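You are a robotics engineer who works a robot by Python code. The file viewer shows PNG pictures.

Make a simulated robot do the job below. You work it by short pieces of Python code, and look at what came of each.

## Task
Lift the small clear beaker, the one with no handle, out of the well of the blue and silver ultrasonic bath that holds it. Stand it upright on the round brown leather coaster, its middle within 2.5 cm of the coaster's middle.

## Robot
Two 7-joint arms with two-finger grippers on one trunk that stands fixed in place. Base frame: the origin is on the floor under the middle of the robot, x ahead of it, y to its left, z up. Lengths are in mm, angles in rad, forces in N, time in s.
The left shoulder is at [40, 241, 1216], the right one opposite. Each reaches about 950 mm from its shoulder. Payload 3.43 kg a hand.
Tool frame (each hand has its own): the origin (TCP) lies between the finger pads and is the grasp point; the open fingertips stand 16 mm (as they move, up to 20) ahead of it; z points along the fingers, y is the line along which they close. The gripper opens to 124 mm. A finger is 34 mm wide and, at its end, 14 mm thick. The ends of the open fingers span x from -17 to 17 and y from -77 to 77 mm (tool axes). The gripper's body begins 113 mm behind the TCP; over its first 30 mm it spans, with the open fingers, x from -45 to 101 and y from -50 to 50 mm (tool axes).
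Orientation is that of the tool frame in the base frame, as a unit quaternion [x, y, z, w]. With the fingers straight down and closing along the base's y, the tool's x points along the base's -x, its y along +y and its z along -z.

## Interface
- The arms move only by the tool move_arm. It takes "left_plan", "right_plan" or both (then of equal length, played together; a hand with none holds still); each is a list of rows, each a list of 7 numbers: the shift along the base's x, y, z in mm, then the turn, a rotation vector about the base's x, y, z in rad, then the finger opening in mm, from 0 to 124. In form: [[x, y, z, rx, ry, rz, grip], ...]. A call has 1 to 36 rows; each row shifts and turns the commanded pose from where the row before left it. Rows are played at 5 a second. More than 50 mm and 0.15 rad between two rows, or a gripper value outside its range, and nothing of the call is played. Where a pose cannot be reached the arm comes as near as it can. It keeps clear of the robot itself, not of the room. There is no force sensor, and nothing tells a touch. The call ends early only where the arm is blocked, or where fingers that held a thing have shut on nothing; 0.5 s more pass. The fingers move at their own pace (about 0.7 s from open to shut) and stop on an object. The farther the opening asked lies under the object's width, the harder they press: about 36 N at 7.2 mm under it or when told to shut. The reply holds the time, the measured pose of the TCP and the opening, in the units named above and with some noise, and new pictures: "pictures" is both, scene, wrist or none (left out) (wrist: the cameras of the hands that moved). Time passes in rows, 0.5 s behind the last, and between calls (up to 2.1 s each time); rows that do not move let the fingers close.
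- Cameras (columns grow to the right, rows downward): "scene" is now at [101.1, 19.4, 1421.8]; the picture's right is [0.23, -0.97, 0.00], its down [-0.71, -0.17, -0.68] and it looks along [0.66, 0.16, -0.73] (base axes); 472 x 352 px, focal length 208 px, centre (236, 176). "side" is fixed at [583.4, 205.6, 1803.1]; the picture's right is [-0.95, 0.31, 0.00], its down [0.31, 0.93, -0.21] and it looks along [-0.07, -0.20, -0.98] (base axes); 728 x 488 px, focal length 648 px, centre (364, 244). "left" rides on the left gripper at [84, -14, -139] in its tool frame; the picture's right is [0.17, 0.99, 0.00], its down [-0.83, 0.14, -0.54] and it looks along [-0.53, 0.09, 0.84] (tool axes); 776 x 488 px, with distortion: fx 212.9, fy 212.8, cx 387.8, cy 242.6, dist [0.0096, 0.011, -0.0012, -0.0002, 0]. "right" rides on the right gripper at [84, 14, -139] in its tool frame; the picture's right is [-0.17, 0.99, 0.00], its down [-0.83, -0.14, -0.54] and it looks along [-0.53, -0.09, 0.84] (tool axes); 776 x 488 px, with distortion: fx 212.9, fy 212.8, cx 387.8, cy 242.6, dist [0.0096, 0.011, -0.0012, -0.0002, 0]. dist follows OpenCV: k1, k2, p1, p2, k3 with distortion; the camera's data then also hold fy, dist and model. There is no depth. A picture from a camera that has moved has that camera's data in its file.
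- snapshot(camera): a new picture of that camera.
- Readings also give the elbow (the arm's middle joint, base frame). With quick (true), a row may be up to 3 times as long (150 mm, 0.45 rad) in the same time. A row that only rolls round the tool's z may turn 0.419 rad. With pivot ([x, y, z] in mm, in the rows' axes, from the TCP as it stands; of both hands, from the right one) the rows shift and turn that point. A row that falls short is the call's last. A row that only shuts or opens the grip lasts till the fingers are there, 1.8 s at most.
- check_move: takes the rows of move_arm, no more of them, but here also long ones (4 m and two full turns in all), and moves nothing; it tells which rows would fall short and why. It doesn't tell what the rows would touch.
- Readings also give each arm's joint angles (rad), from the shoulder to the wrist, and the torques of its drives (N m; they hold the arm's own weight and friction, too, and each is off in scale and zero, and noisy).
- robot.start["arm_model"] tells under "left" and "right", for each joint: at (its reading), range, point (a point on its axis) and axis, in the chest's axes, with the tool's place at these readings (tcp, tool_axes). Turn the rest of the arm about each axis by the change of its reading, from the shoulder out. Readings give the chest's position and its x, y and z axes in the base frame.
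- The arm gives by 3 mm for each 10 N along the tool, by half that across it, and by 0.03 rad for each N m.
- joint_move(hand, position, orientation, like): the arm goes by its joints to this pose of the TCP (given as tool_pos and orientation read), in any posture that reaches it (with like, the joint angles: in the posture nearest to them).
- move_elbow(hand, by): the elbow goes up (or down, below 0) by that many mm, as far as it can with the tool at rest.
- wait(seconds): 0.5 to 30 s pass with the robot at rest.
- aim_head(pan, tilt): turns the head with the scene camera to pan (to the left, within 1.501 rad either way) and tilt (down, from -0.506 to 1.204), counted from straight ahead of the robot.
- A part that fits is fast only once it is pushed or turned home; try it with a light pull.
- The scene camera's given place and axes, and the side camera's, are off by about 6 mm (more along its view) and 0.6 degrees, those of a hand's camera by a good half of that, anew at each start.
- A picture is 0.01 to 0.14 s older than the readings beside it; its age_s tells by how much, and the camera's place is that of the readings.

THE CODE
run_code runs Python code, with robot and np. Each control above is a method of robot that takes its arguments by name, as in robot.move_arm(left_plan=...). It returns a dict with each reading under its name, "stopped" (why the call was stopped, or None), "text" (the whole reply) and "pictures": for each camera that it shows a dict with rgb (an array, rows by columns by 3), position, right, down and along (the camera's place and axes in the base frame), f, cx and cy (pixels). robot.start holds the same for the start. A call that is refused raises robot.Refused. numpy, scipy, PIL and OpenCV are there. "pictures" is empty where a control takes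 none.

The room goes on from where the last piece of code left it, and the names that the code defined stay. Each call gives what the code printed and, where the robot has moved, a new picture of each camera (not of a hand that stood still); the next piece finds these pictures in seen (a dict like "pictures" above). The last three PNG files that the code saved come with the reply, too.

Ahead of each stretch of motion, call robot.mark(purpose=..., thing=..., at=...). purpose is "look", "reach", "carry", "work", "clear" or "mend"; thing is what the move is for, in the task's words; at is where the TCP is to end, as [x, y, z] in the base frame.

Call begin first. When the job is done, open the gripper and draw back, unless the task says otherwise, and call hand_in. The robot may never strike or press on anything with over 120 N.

Request:
begin()

```text
The code runs in /workdir/runs/start0.
time_s: 0.0
left_tool_pos: [314.0, 132.7, 1207.1]
left_orientation: [-0.022, 1.0, 0.0, 0.0]
left_width: 123.9
left_joint angles: [2.051, 0.696, -1.309, 2.187, -1.728, 2.239, -2.286]
left_joint torques: [13.5, -1.91, 6.51, -4.78, -0.04, 0.03, -0.04]
left_elbow: [305.3, 454.2, 1362.9]
right_tool_pos: [399.9, -115.4, 1148.1]
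right_orientation: [-0.02, 1.0, 0.001, 0.0]
right_width: 123.8
right_joint angles: [1.988, 0.648, -1.524, 2.04, -1.836, 2.07, -2.456]
right_joint torques: [17.22, -1.62, 7.1, -4.16, 0.13, 0.23, 0.02]
right_elbow: [323.9, -439.6, 1345.3]
chest position: [0.5, 0.0, 1215.3]
chest axes: [[1.0, 0.0, 0.0], [0.0, 1.0, 0.0], [0.0, 0.0, 1.0]]
head pan, tilt: [0.236, 0.824]
at 0 s; pictures: scene, right, left, side
```

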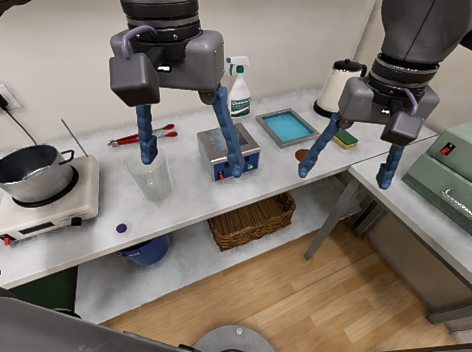

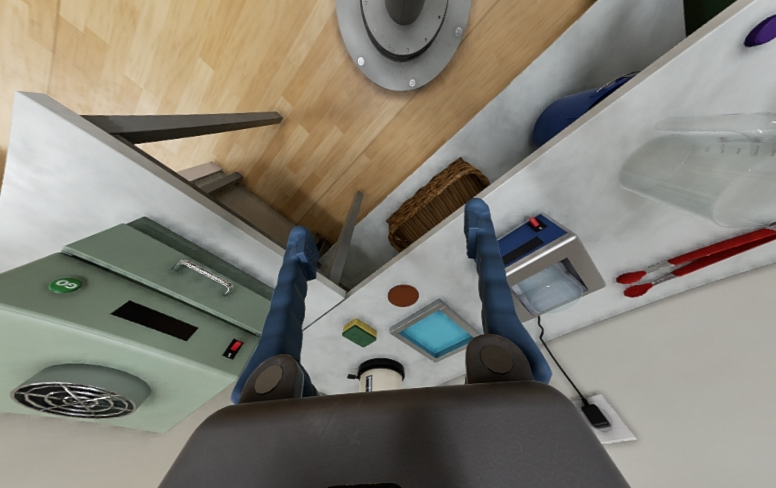

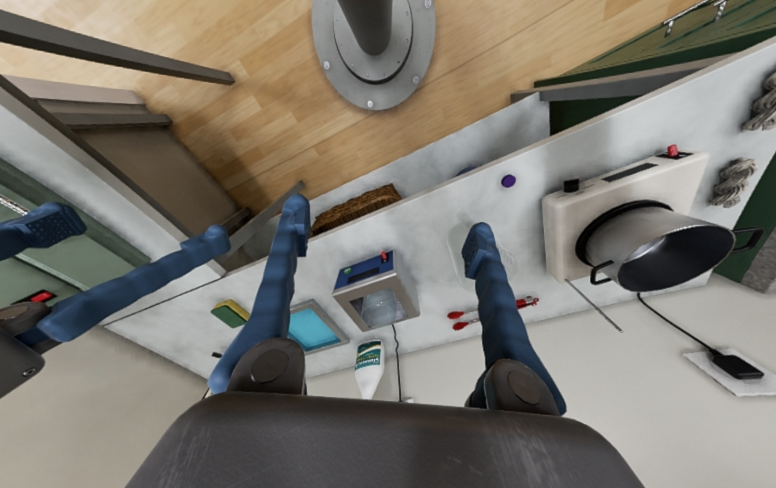

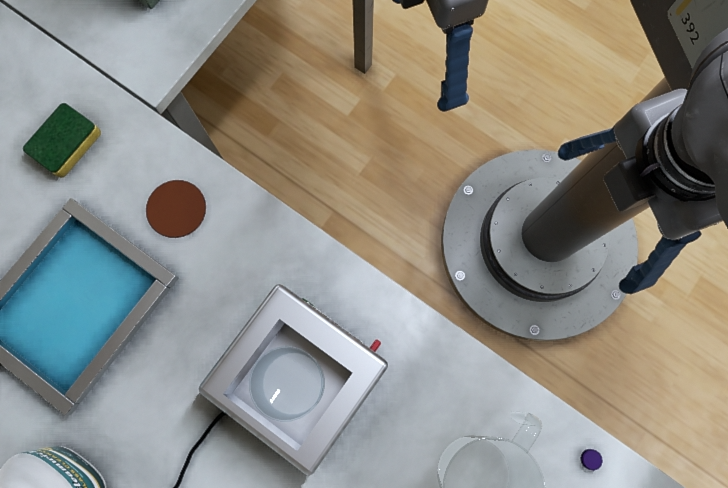

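```python
from PIL import Image
import cv2
S=robot.start
print(S.keys())
P=S['pictures']
for k,v in P.items():
    print(k,{a:(b if a!='rgb' else b.shape) for a,b in v.items()})
def crop(p,box,s,name):
    im=Image.fromarray(p['rgb']).crop(box)
    im=im.resize((im.width*s,im.height*s),Image.BICUBIC); im.save(name)
crop(P['side'],(180,270,420,488),4,'a.png')
crop(P['scene'],(170,90,350,210),6,'b.png')
crop(P['right'],(470,190,630,340),6,'c.png')
print(S['arm_model'])
```

```text
dict_keys(['stopped', 'text', 'time_s', 'left_tool_pos', 'left_orientation', 'left_width', 'left_joint angles', 'left_joint torques', 'left_elbow', 'right_tool_pos', 'right_orientation', 'right_width', 'right_joint angles', 'right_joint torques', 'right_elbow', 'chest position', 'chest axes', 'head pan, tilt', 'pictures', 'arm_model'])
scene {'position': array([ 101.1,   19.4, 1421.8]), 'right': array([ 0.2335, -0.9724,  0.    ]), 'down': array([-0.7138, -0.1714, -0.679 ]), 'along': array([ 0.6603,  0.1585, -0.7341]), 'f': 207.8, 'cx': 236.0, 'cy': 176.0, 'age_s': 0.044, 'rgb': (352, 472, 3)}
right {'position': array([ 316.6, -104.9, 1284.4]), 'right': array([0.1254, 0.9921, 0.0022]), 'down': array([ 0.8357, -0.1068,  0.5387]), 'along': array([ 0.5347, -0.0656, -0.8425]), 'f': 212.9, 'cx': 387.8, 'cy': 242.6, 'fy': 212.8, 'dist': array([ 0.0096,  0.011 , -0.0012, -0.0002,  0.    ]), 'model': 'radial', 'age_s': 0.048, 'rgb': (488, 776, 3)}
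left {'position': array([ 231.3,  112.7, 1344.2]), 'right': array([-2.078e-01,  9.782e-01, -9.000e-04]), 'down': array([0.823 , 0.1754, 0.5403]), 'along': array([ 0.5286,  0.1116, -0.8415]), 'f': 212.9, 'cx': 387.8, 'cy': 242.6, 'fy': 212.8, 'dist': array([ 0.0096,  0.011 , -0.0012, -0.0002,  0.    ]), 'model': 'radial', 'age_s': 0.054, 'rgb': (488, 776, 3)}
side {'position': array([ 583.4,  205.6, 1803.1]), 'right': array([-0.9496,  0.3136,  0.    ]), 'down': array([ 0.3065,  0.9282, -0.211 ]), 'along': array([-0.0662, -0.2004, -0.9775]), 'f': 648.3, 'cx': 364.0, 'cy': 244.0, 'age_s': 0.085, 'rgb': (488, 728, 3)}
{'left': {'at': [2.05094, 0.69691, -1.30935, 2.18637, -1.72718, 2.23996, -2.28621], 'range': [[-1.15192, 2.96706], [-0.40143, 2.56563], [-2.56563, 2.56563], [0.03491, 2.51327], [-2.86234, 2.86234], [-2.86234, 2.86234], [-3.00197, 3.00197]], 'point': [[40.0, 168.3, 0.0], [40.0, 241.2, 0.0], [114.7, 311.8, 38.9], [302.6, 453.2, 145.8], [323.3, 352.3, 187.2], [314.0, 131.6, 236.2], [313.9, 131.6, 181.2]], 'axis': [[0.0, -1.0, 0.0], [-0.4619, 0.0, 0.887], [-0.6802, -0.6418, -0.3542], [0.5933, -0.1982, -0.7802], [0.0413, 0.9754, -0.2164], [0.6283, 0.5969, 0.499], [0.0005, 0.0014, 1.0]], 'slides': [False, False, False, False, False, False, False], 'tcp': [313.8, 131.3, -8.8], 'tool_axes': [[-0.999, -0.0438, 0.0005], [-0.0438, 0.999, -0.0014], [-0.0005, -0.0014, -1.0]]}, 'right': {'at': [1.98758, 0.64699, -1.52367, 2.03977, -1.83626, 2.06961, -2.45655], 'range': [[-1.15192, 2.96706], [-0.40143, 2.56563], [-2.56563, 2.56563], [0.03491, 2.51327], [-2.86234, 2.86234], [-2.86234, 2.86234], [-3.00197, 3.00197]], 'point': [[40.0, -168.4, 0.0], [40.0, -241.3, 0.0], [120.2, -307.5, 35.5], [323.8, -437.2, 127.3], [367.0, -338.0, 152.0], [399.7, -115.5, 176.9], [399.7, -115.4,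 121.9]], 'axis': [[0.0, -1.0, 0.0], [0.4048, 0.0, -0.9144], [0.7296, -0.6028, 0.323], [-0.4303, -0.0376, 0.9019], [0.1444, 0.9834, 0.1099], [-0.5746, 0.6487, -0.499], [-0.0004, 0.0015, -1.0]], 'slides': [False, False, False, False, False, False, False], 'tcp': [399.6, -115.1, -68.1], 'tool_axes': [[-0.9992, -0.0402, 0.0004], [-0.0402, 0.9992, 0.0015], [-0.0004, 0.0015, -1.0]]}}
at 0 s; pictures: a.png, b.png, c.png
```

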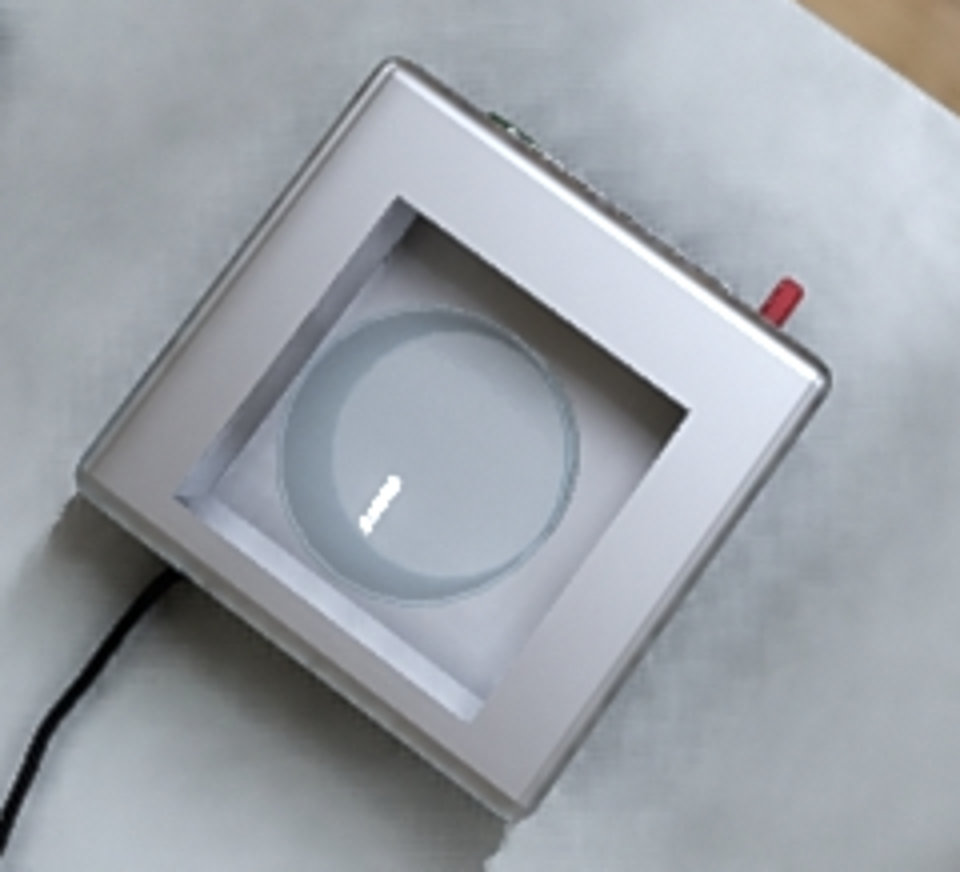

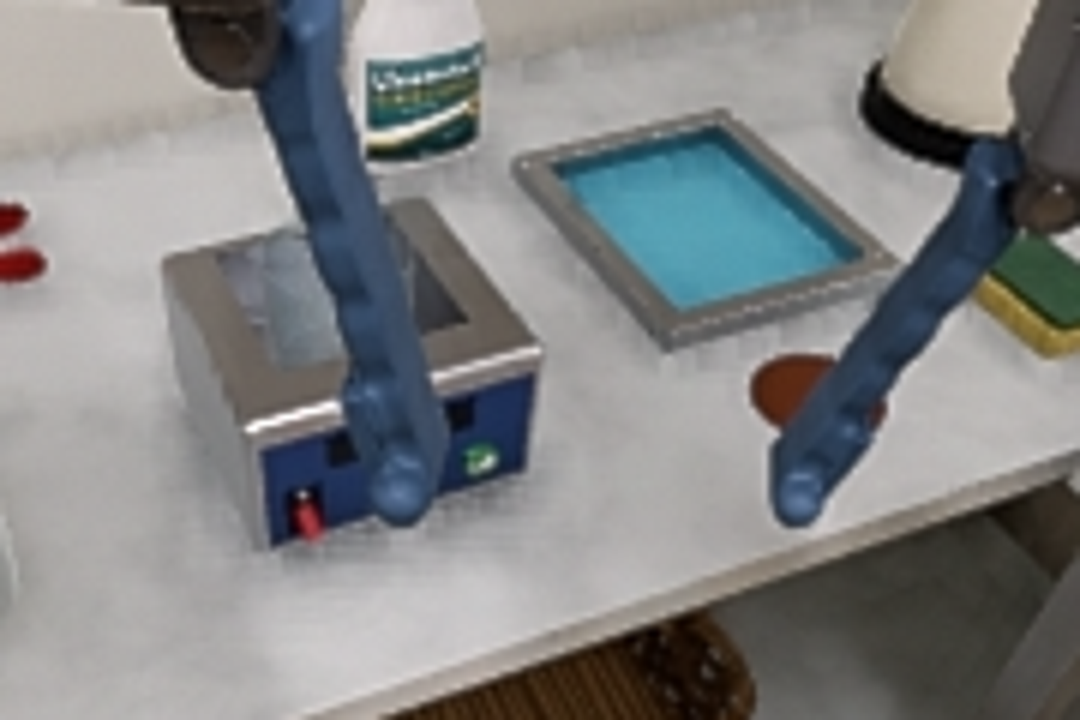

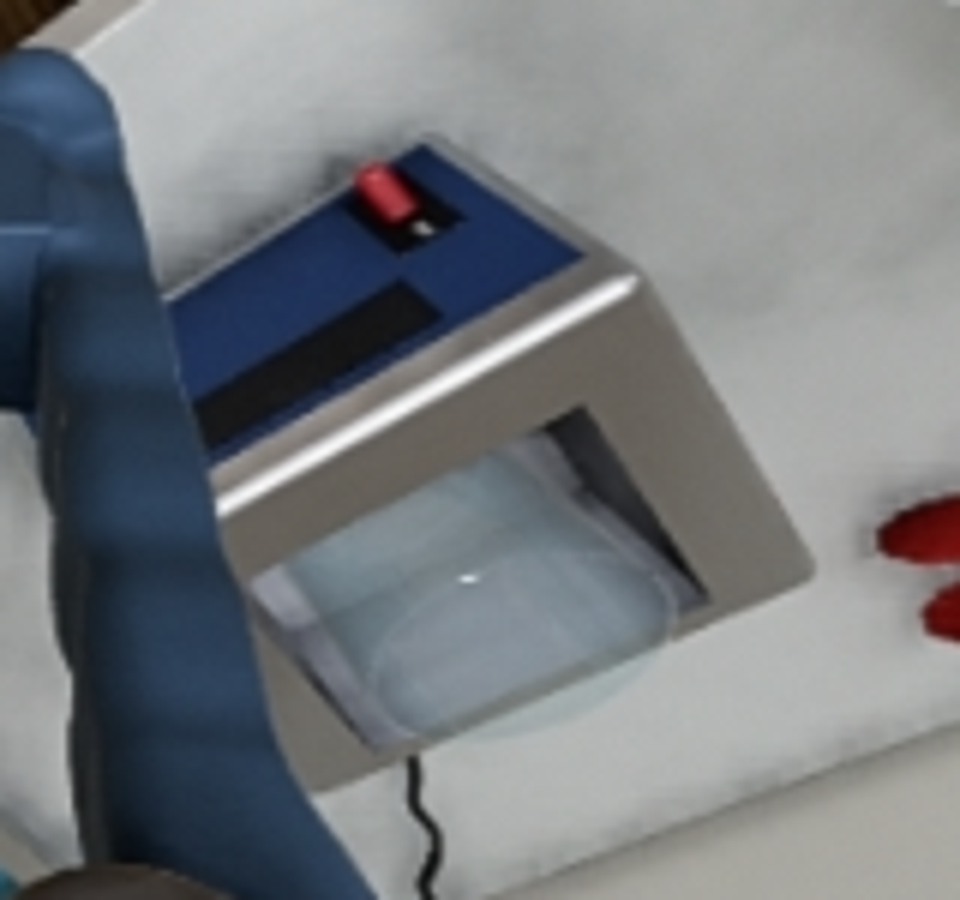

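```python
crop(P['left'],(320,235,440,355),8,'a.png')
crop(P['side'],(120,160,240,260),8,'b.png')
crop(P['right'],(360,260,480,360),8,'c.png')
```

```text
at 0 s; pictures: a.png, b.png, c.png
```

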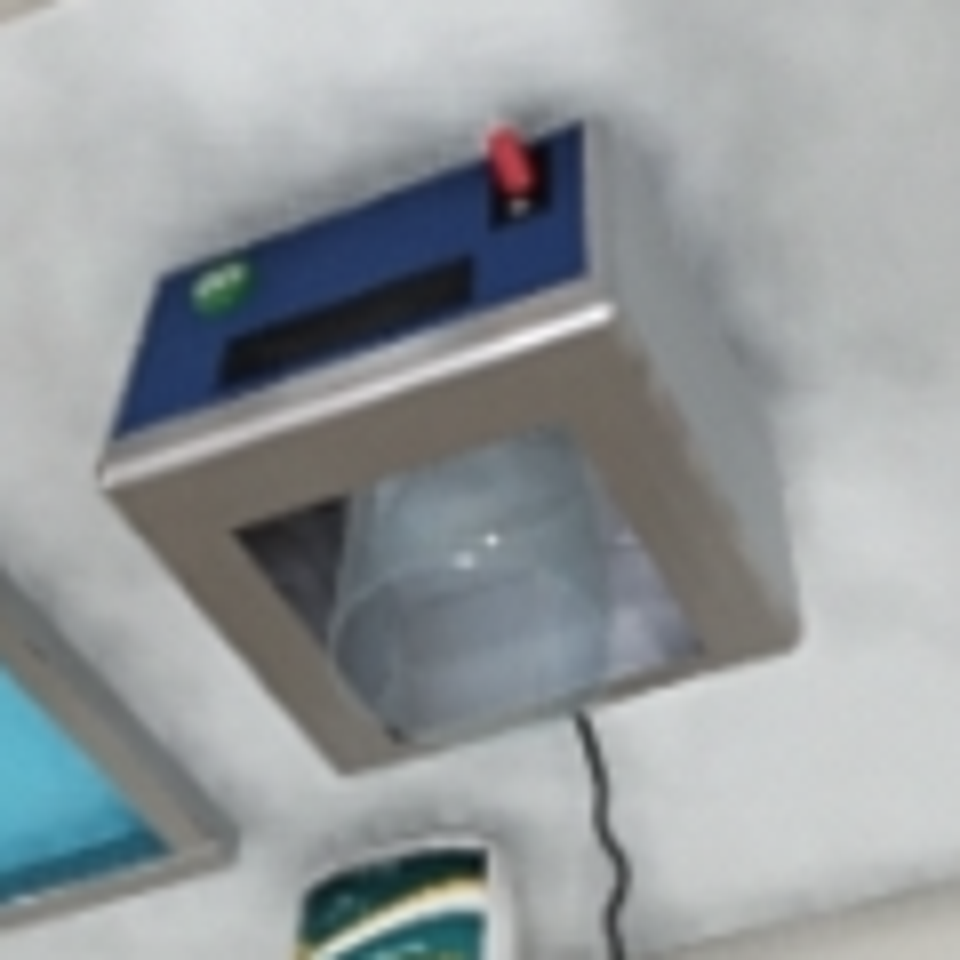

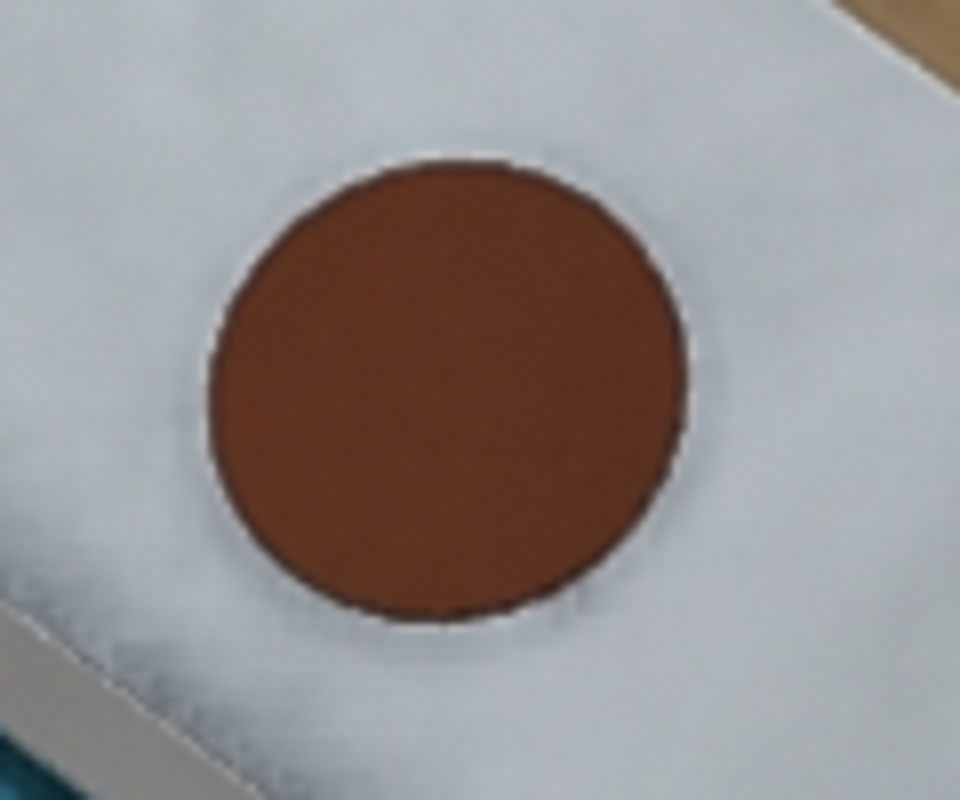

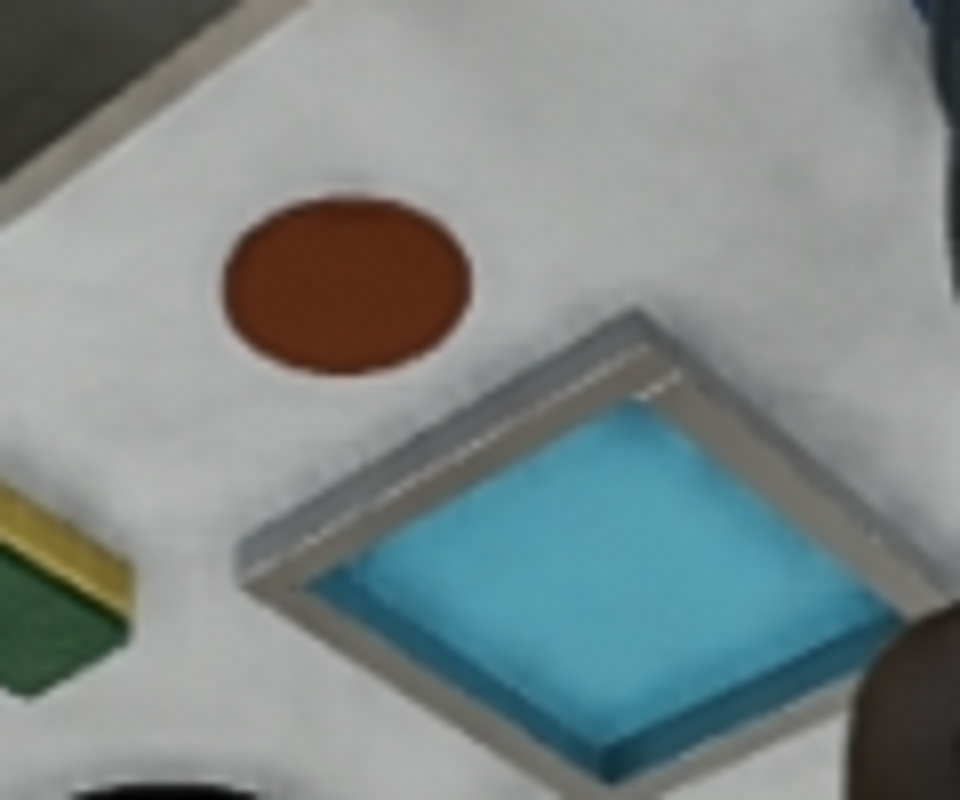

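```python
def ray(p,u,v):
    if 'dist' in p:
        K=np.array([[p['f'],0,p['cx']],[0,p['fy'],p['cy']],[0,0,1]])
        x,y=cv2.undistortPoints(np.array([[[u,v]]],float),K,np.array(p['dist']))[0,0]
    else:
        x,y=(u-p['cx'])/p['f'],(v-p['cy'])/p['f']
    d=x*p['right']+y*p['down']+p['along']
    return np.array(p['position'],float),d/np.linalg.norm(d)
def proj(p,X):
    X=np.atleast_2d(X)-p['position']
    c=np.stack([X@p['right'],X@p['down'],X@p['along']],1)
    if 'dist' in p:
        K=np.array([[p['f'],0,p['cx']],[0,p['fy'],p['cy']],[0,0,1]])
        return cv2.projectPoints(c,np.zeros(3),np.zeros(3),K,np.array(p['dist']))[0][:,0]
    return c[:,:2]/c[:,2:]*p['f']+[p['cx'],p['cy']]
def tri(obs):
    A=np.zeros((3,3));b=np.zeros(3)
    for p,uv in obs:
        o,d=ray(p,*uv);M=np.eye(3)-np.outer(d,d);A+=M;b+=M@o
    X=np.linalg.solve(A,b)
    return X.round(1),[ (proj(p,X)[0]-uv).round(1).tolist() for p,uv in obs]
def onz(p,uv,z):
    o,d=ray(p,*uv);return o+d*(z-o[2])/d[2]
sd=lambda x,y:(P['side'],np.array([180+x/4,270+y/4]))
lf=lambda x,y:(P['left'],np.array([320+x/8,235+y/8]))
rt=lambda x,y:(P['right'],np.array([470+x/6,190+y/6]))
sc=lambda x,y:(P['scene'],np.array([170+x/6,90+y/6]))
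OB={'A':[sd(400,195),lf(232,530),sc(470,320)],
'B':[sd(690,410),lf(565,425),rt(585,405),sc(275,370)],
'C':[sd(472,722),lf(705,655),rt(710,602),sc(215,255)],
'D':[sd(173,497),lf(395,742),rt(378,750)],
'FR':[sd(393,55),lf(97,480),sc(543,348)],
'FL':[sd(833,378),lf(615,312),rt(640,275),sc(247,428)],
'BL':[sd(515,822),lf(803,640),rt(815,575),sc(162,260)],
'BR':[sd(72,480),lf(342,776),sc(425,197)],
'coaster':[(P['side'],np.array([120+448/8,160+390/8])),(P['right'],np.array([360+347/8,260+285/8])),sc(818,397)]}
for k,o in OB.items(): print(k,*tri(o))
print('rim',tri([sd(428,455),lf(470,655),rt(522,645)]))
```

```text
A [657.  102.6 977. ] [[3.5, 5.0], [-0.4, 1.3], [2.0, 0.6]]
B [591.3 195.  972.9] [[2.8, 5.2], [-0.3, 0.2], [3.5, 1.4], [3.0, 1.4]]
C [684.2 262.7 972.6] [[2.5, 5.1], [-0.5, -0.1], [3.7, 1.8], [2.5, 1.3]]
D [752.7 167.3 969.9] [[2.6, 3.3], [-1.1, -0.8], [-0.4, 1.6]]
FR [646.7  58.9 973.8] [[3.4, 5.4], [-0.6, 1.2], [2.1, 0.5]]
FL [546.5 198.5 970.1] [[1.7, 4.6], [-0.9, -0.0], [4.4, 1.0], [2.5, 1.3]]
BL [680.  296.1 966.3] [[3.5, 5.6], [-0.6, 0.5], [2.8, 1.2], [2.4, 1.3]]
BR [780.  155.4 972.5] [[3.8, 5.4], [-0.2, 1.1], [2.0, 0.5]]
coaster [ 767.9 -116.5  866.7] [[3.0, 5.2], [0.2, 1.9], [2.1, 0.8]]
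rim (array([670.9, 179.8, 994.1]), [[2.2, 2.7], [-1.1, -0.8], [-0.2, 1.5]])
at 0 s; pictures: none, as the robot has not moved
```

```python
def avg(cam,n=6):
    ps=[robot.snapshot(camera=cam)['pictures'][cam] for i in range(n)]
    p=dict(ps[0]); p['rgb']=np.mean([q['rgb'].astype(float) for q in ps],0).round().astype(np.uint8)
    for k in ['position','right','down','along']: p[k]=np.mean([q[k] for q in ps],0)
    return p
Q={c:avg(c) for c in ['side','left','right','scene']}
def crop2(p,box,s,name,pts=None,lo=1,hi=99):
    a=p['rgb'][box[1]:box[3],box[0]:box[2]].astype(float)
    l,h=np.percentile(a,[lo,hi]); a=np.clip((a-l)/(h-l)*255,0,255).astype(np.uint8)
    a=cv2.resize(a,None,fx=s,fy=s,interpolation=cv2.INTER_CUBIC)
    if pts is not None:
        for u,v in pts: cv2.circle(a,(int((u-box[0])*s),int((v-box[1])*s)),1,(255,0,0),-1)
    Image.fromarray(a).save(name)
crop2(Q['left'],(345,280,415,340),14,'a.png')
crop2(Q['right'],(505,250,600,325),11,'b.png')
crop2(Q['scene'],(195,115,260,165),15,'c.png')
```

```text
at 0 s; pictures: a.png, b.png, c.png
```

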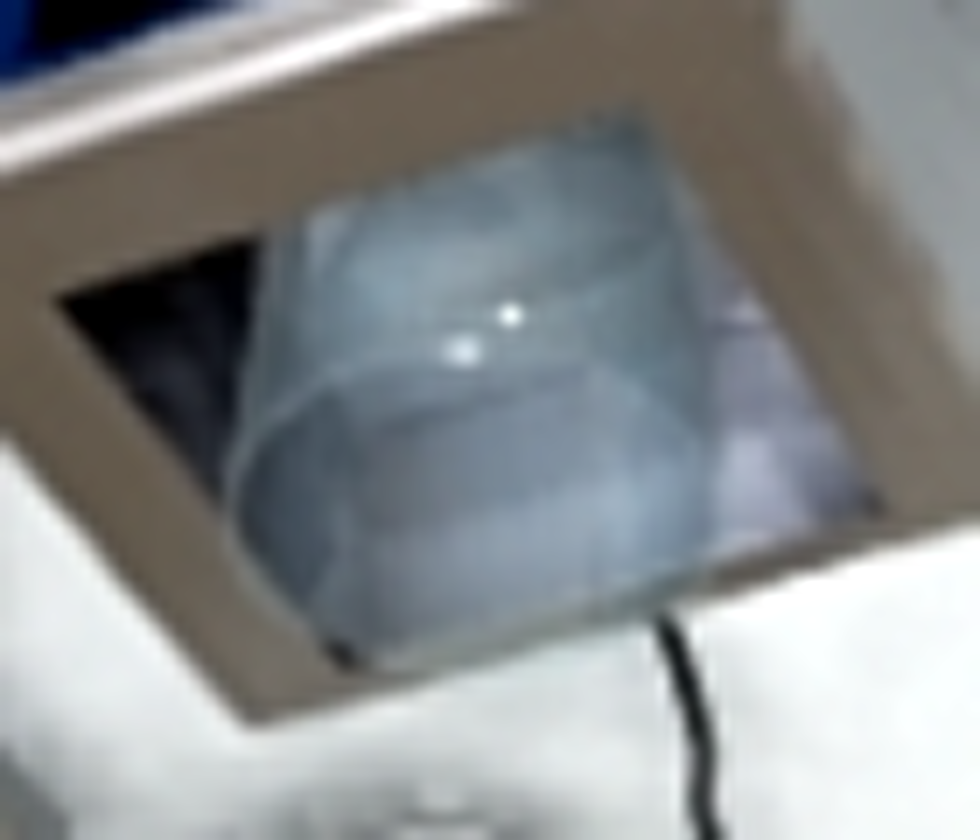

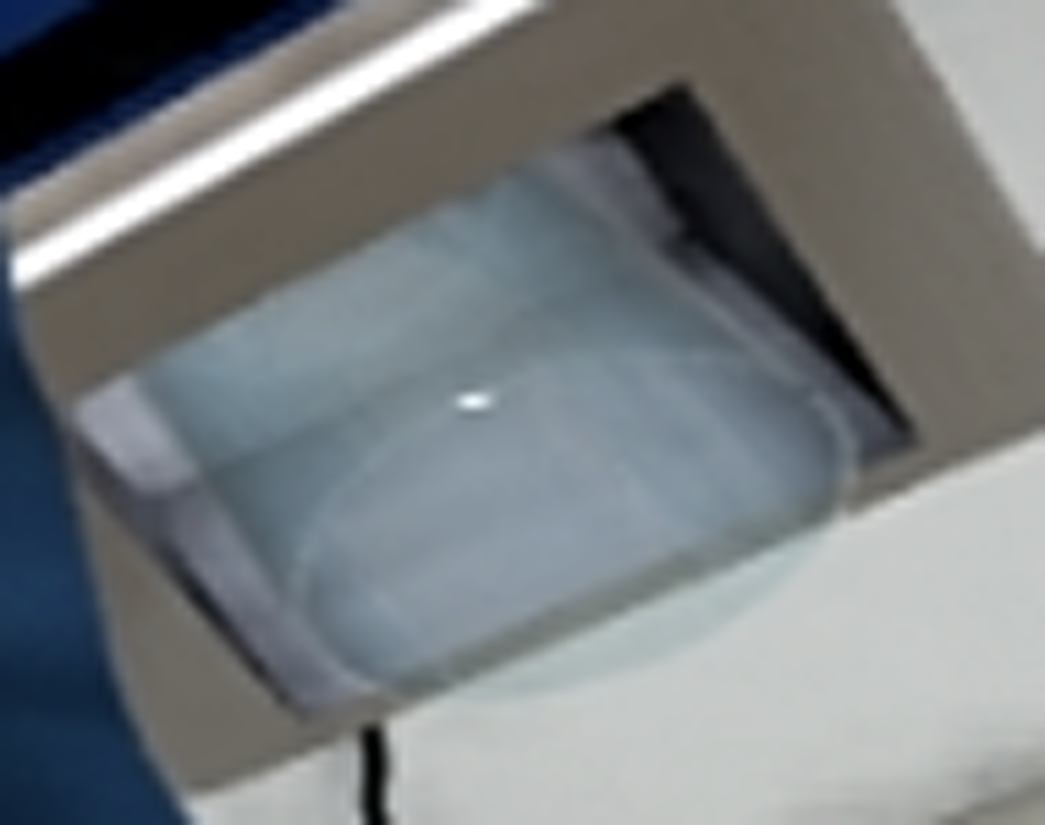

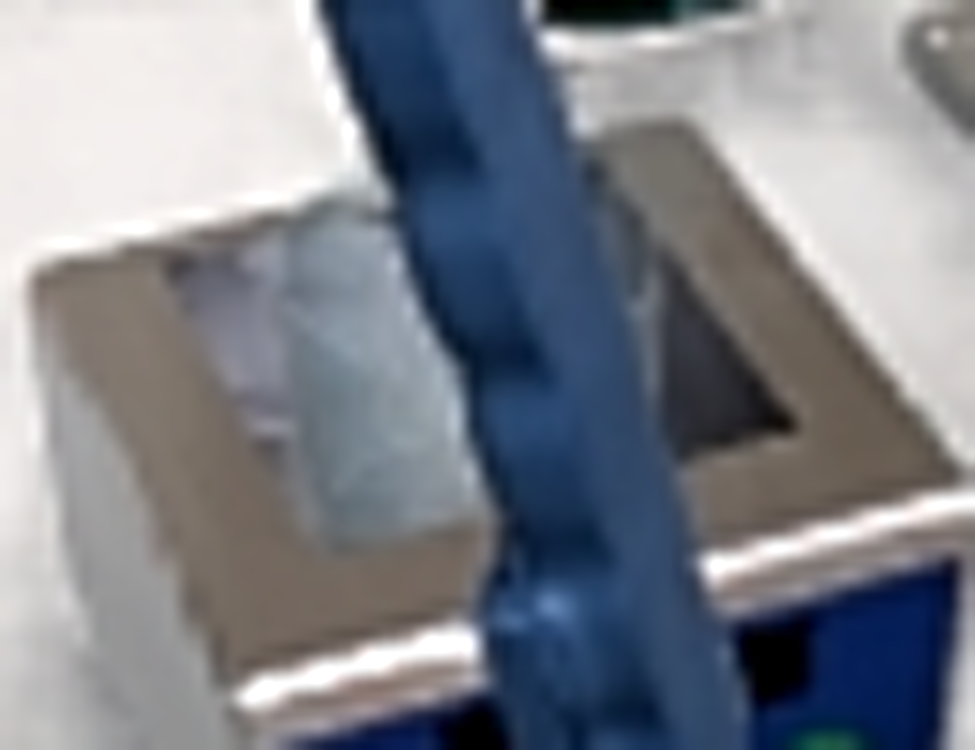

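```python
crop(Q['side'],(0,0,728,488),2,'a.png')
crop(Q['left'],(0,0,776,488),2,'b.png')
crop(Q['right'],(0,0,776,488),2,'c.png')
```

```text
at 0 s; pictures: a.png, b.png, c.png
```

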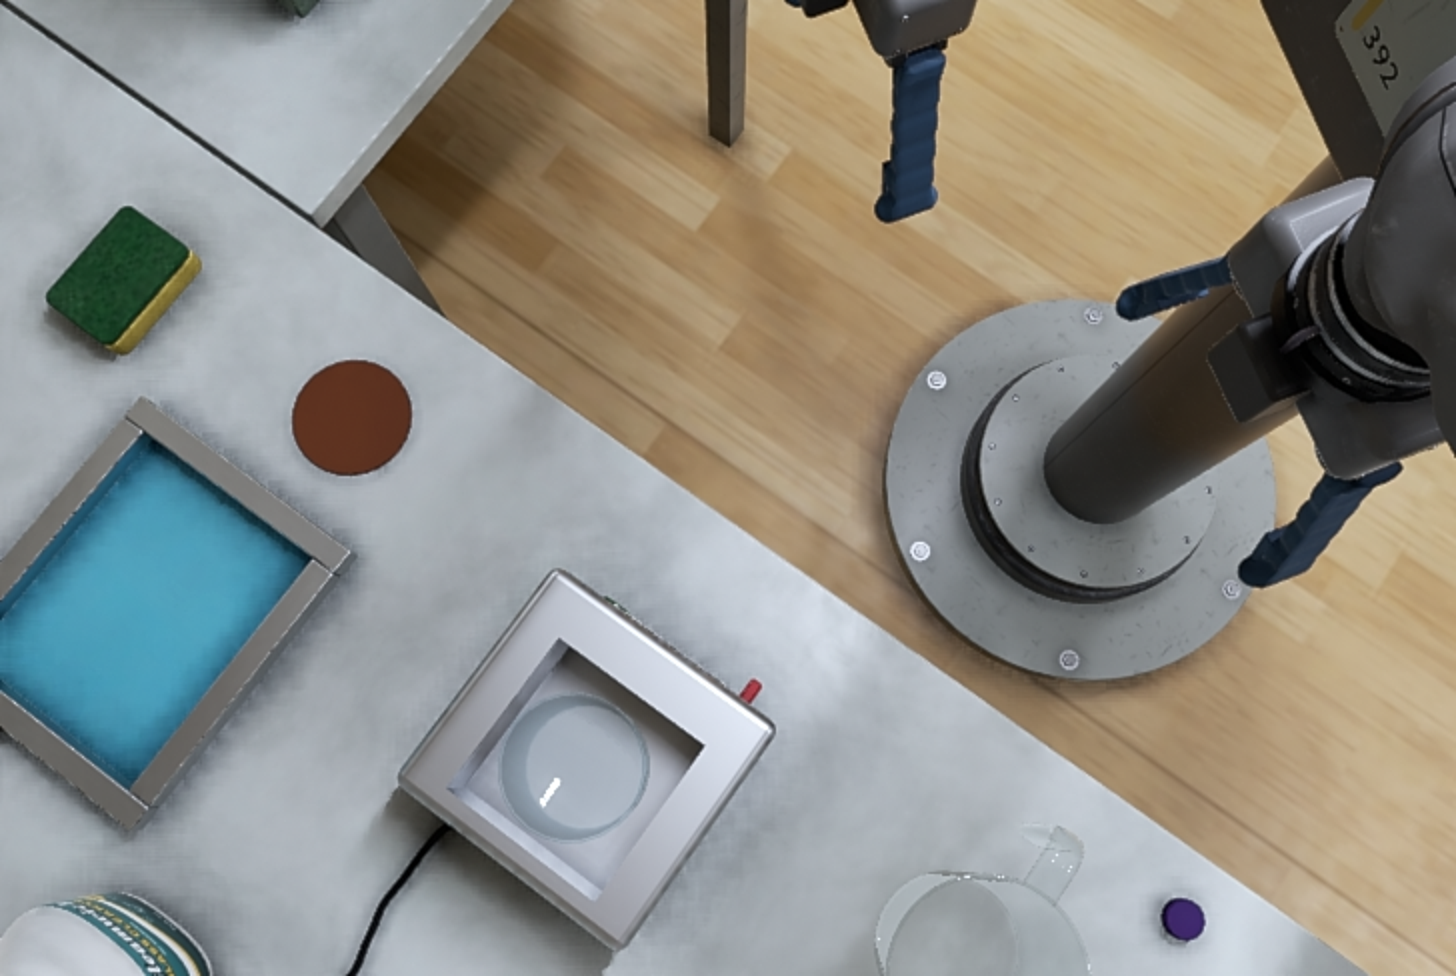

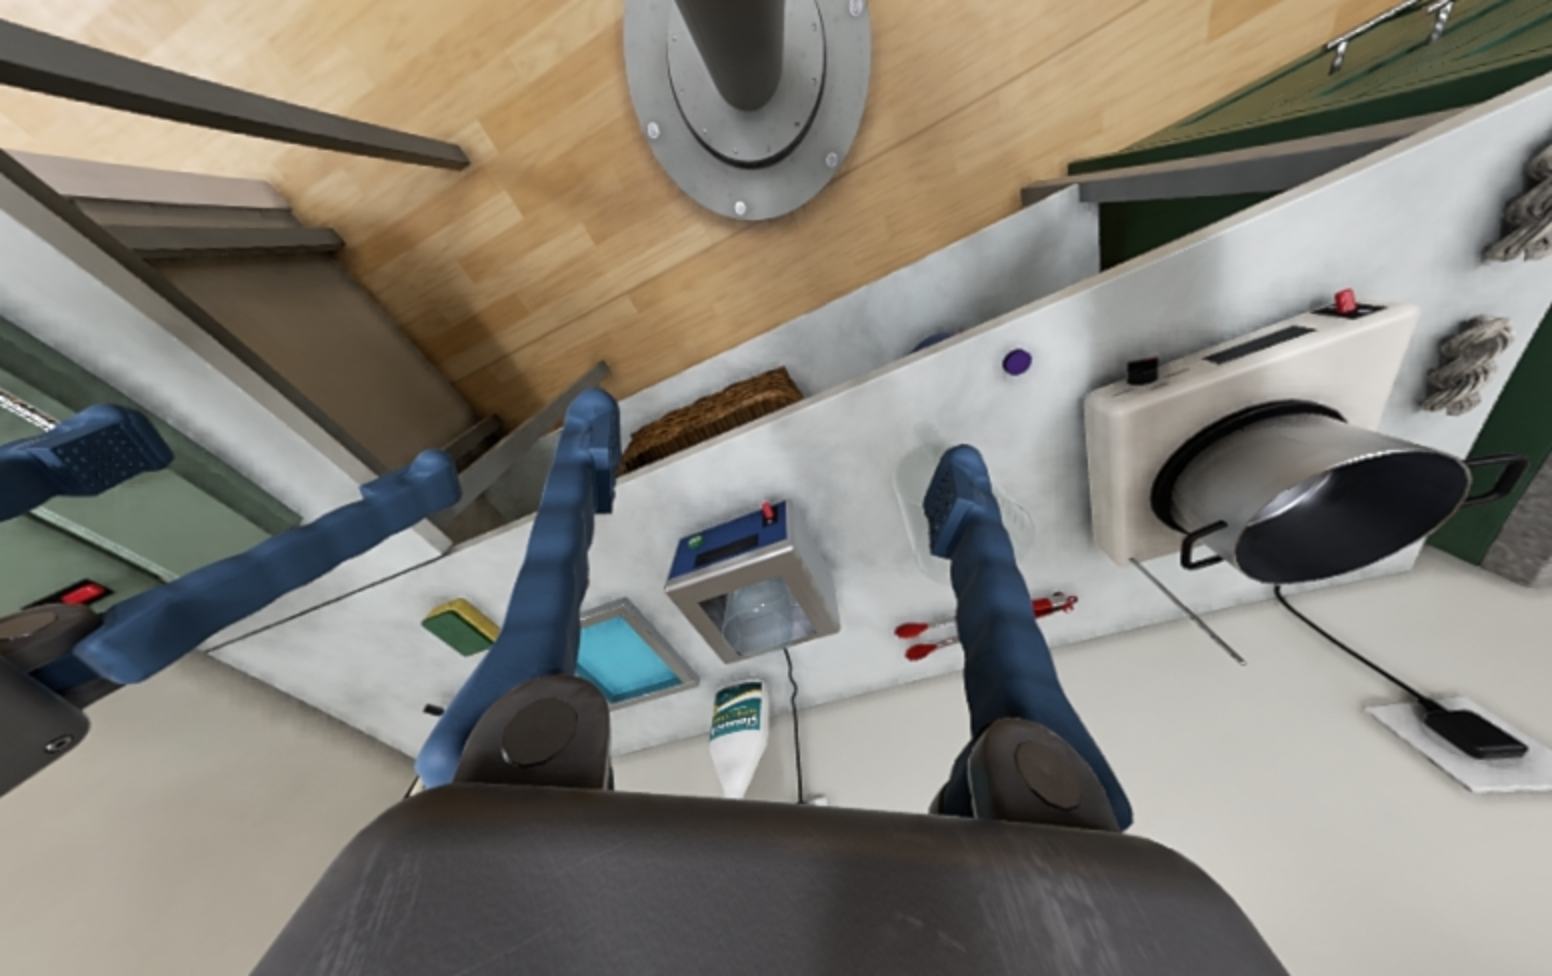

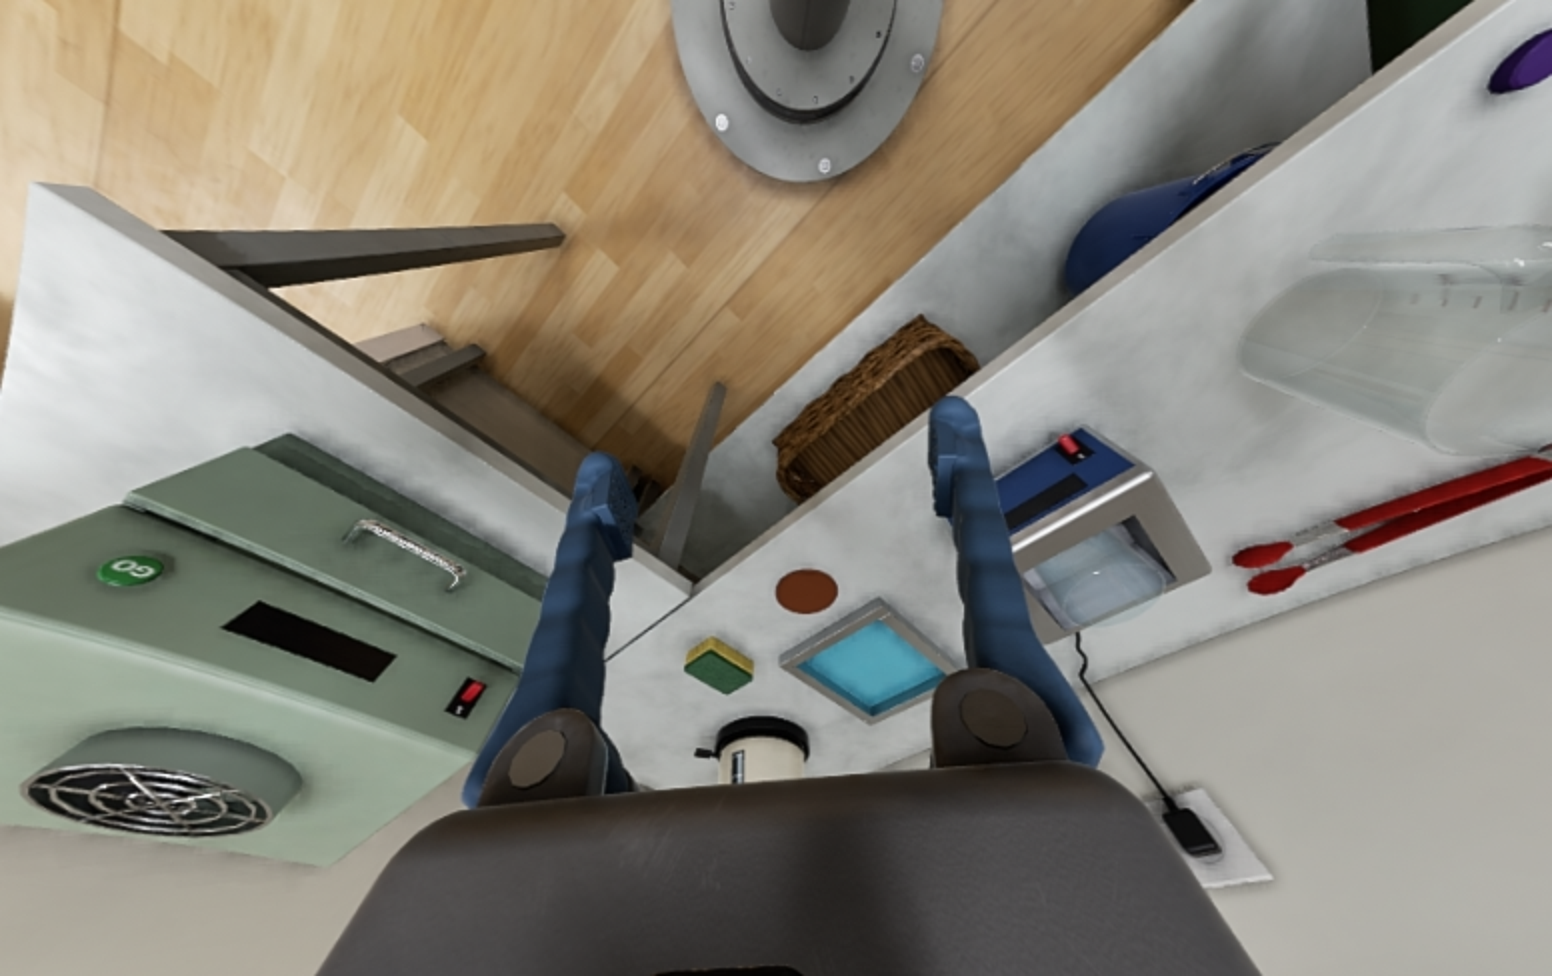

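```python
crop(Q['scene'],(0,0,472,352),3,'d.png')
crop2(Q['side'],(210,305,365,460),7,'e.png')
```

```text
at 0 s; pictures: d.png, e.png
```

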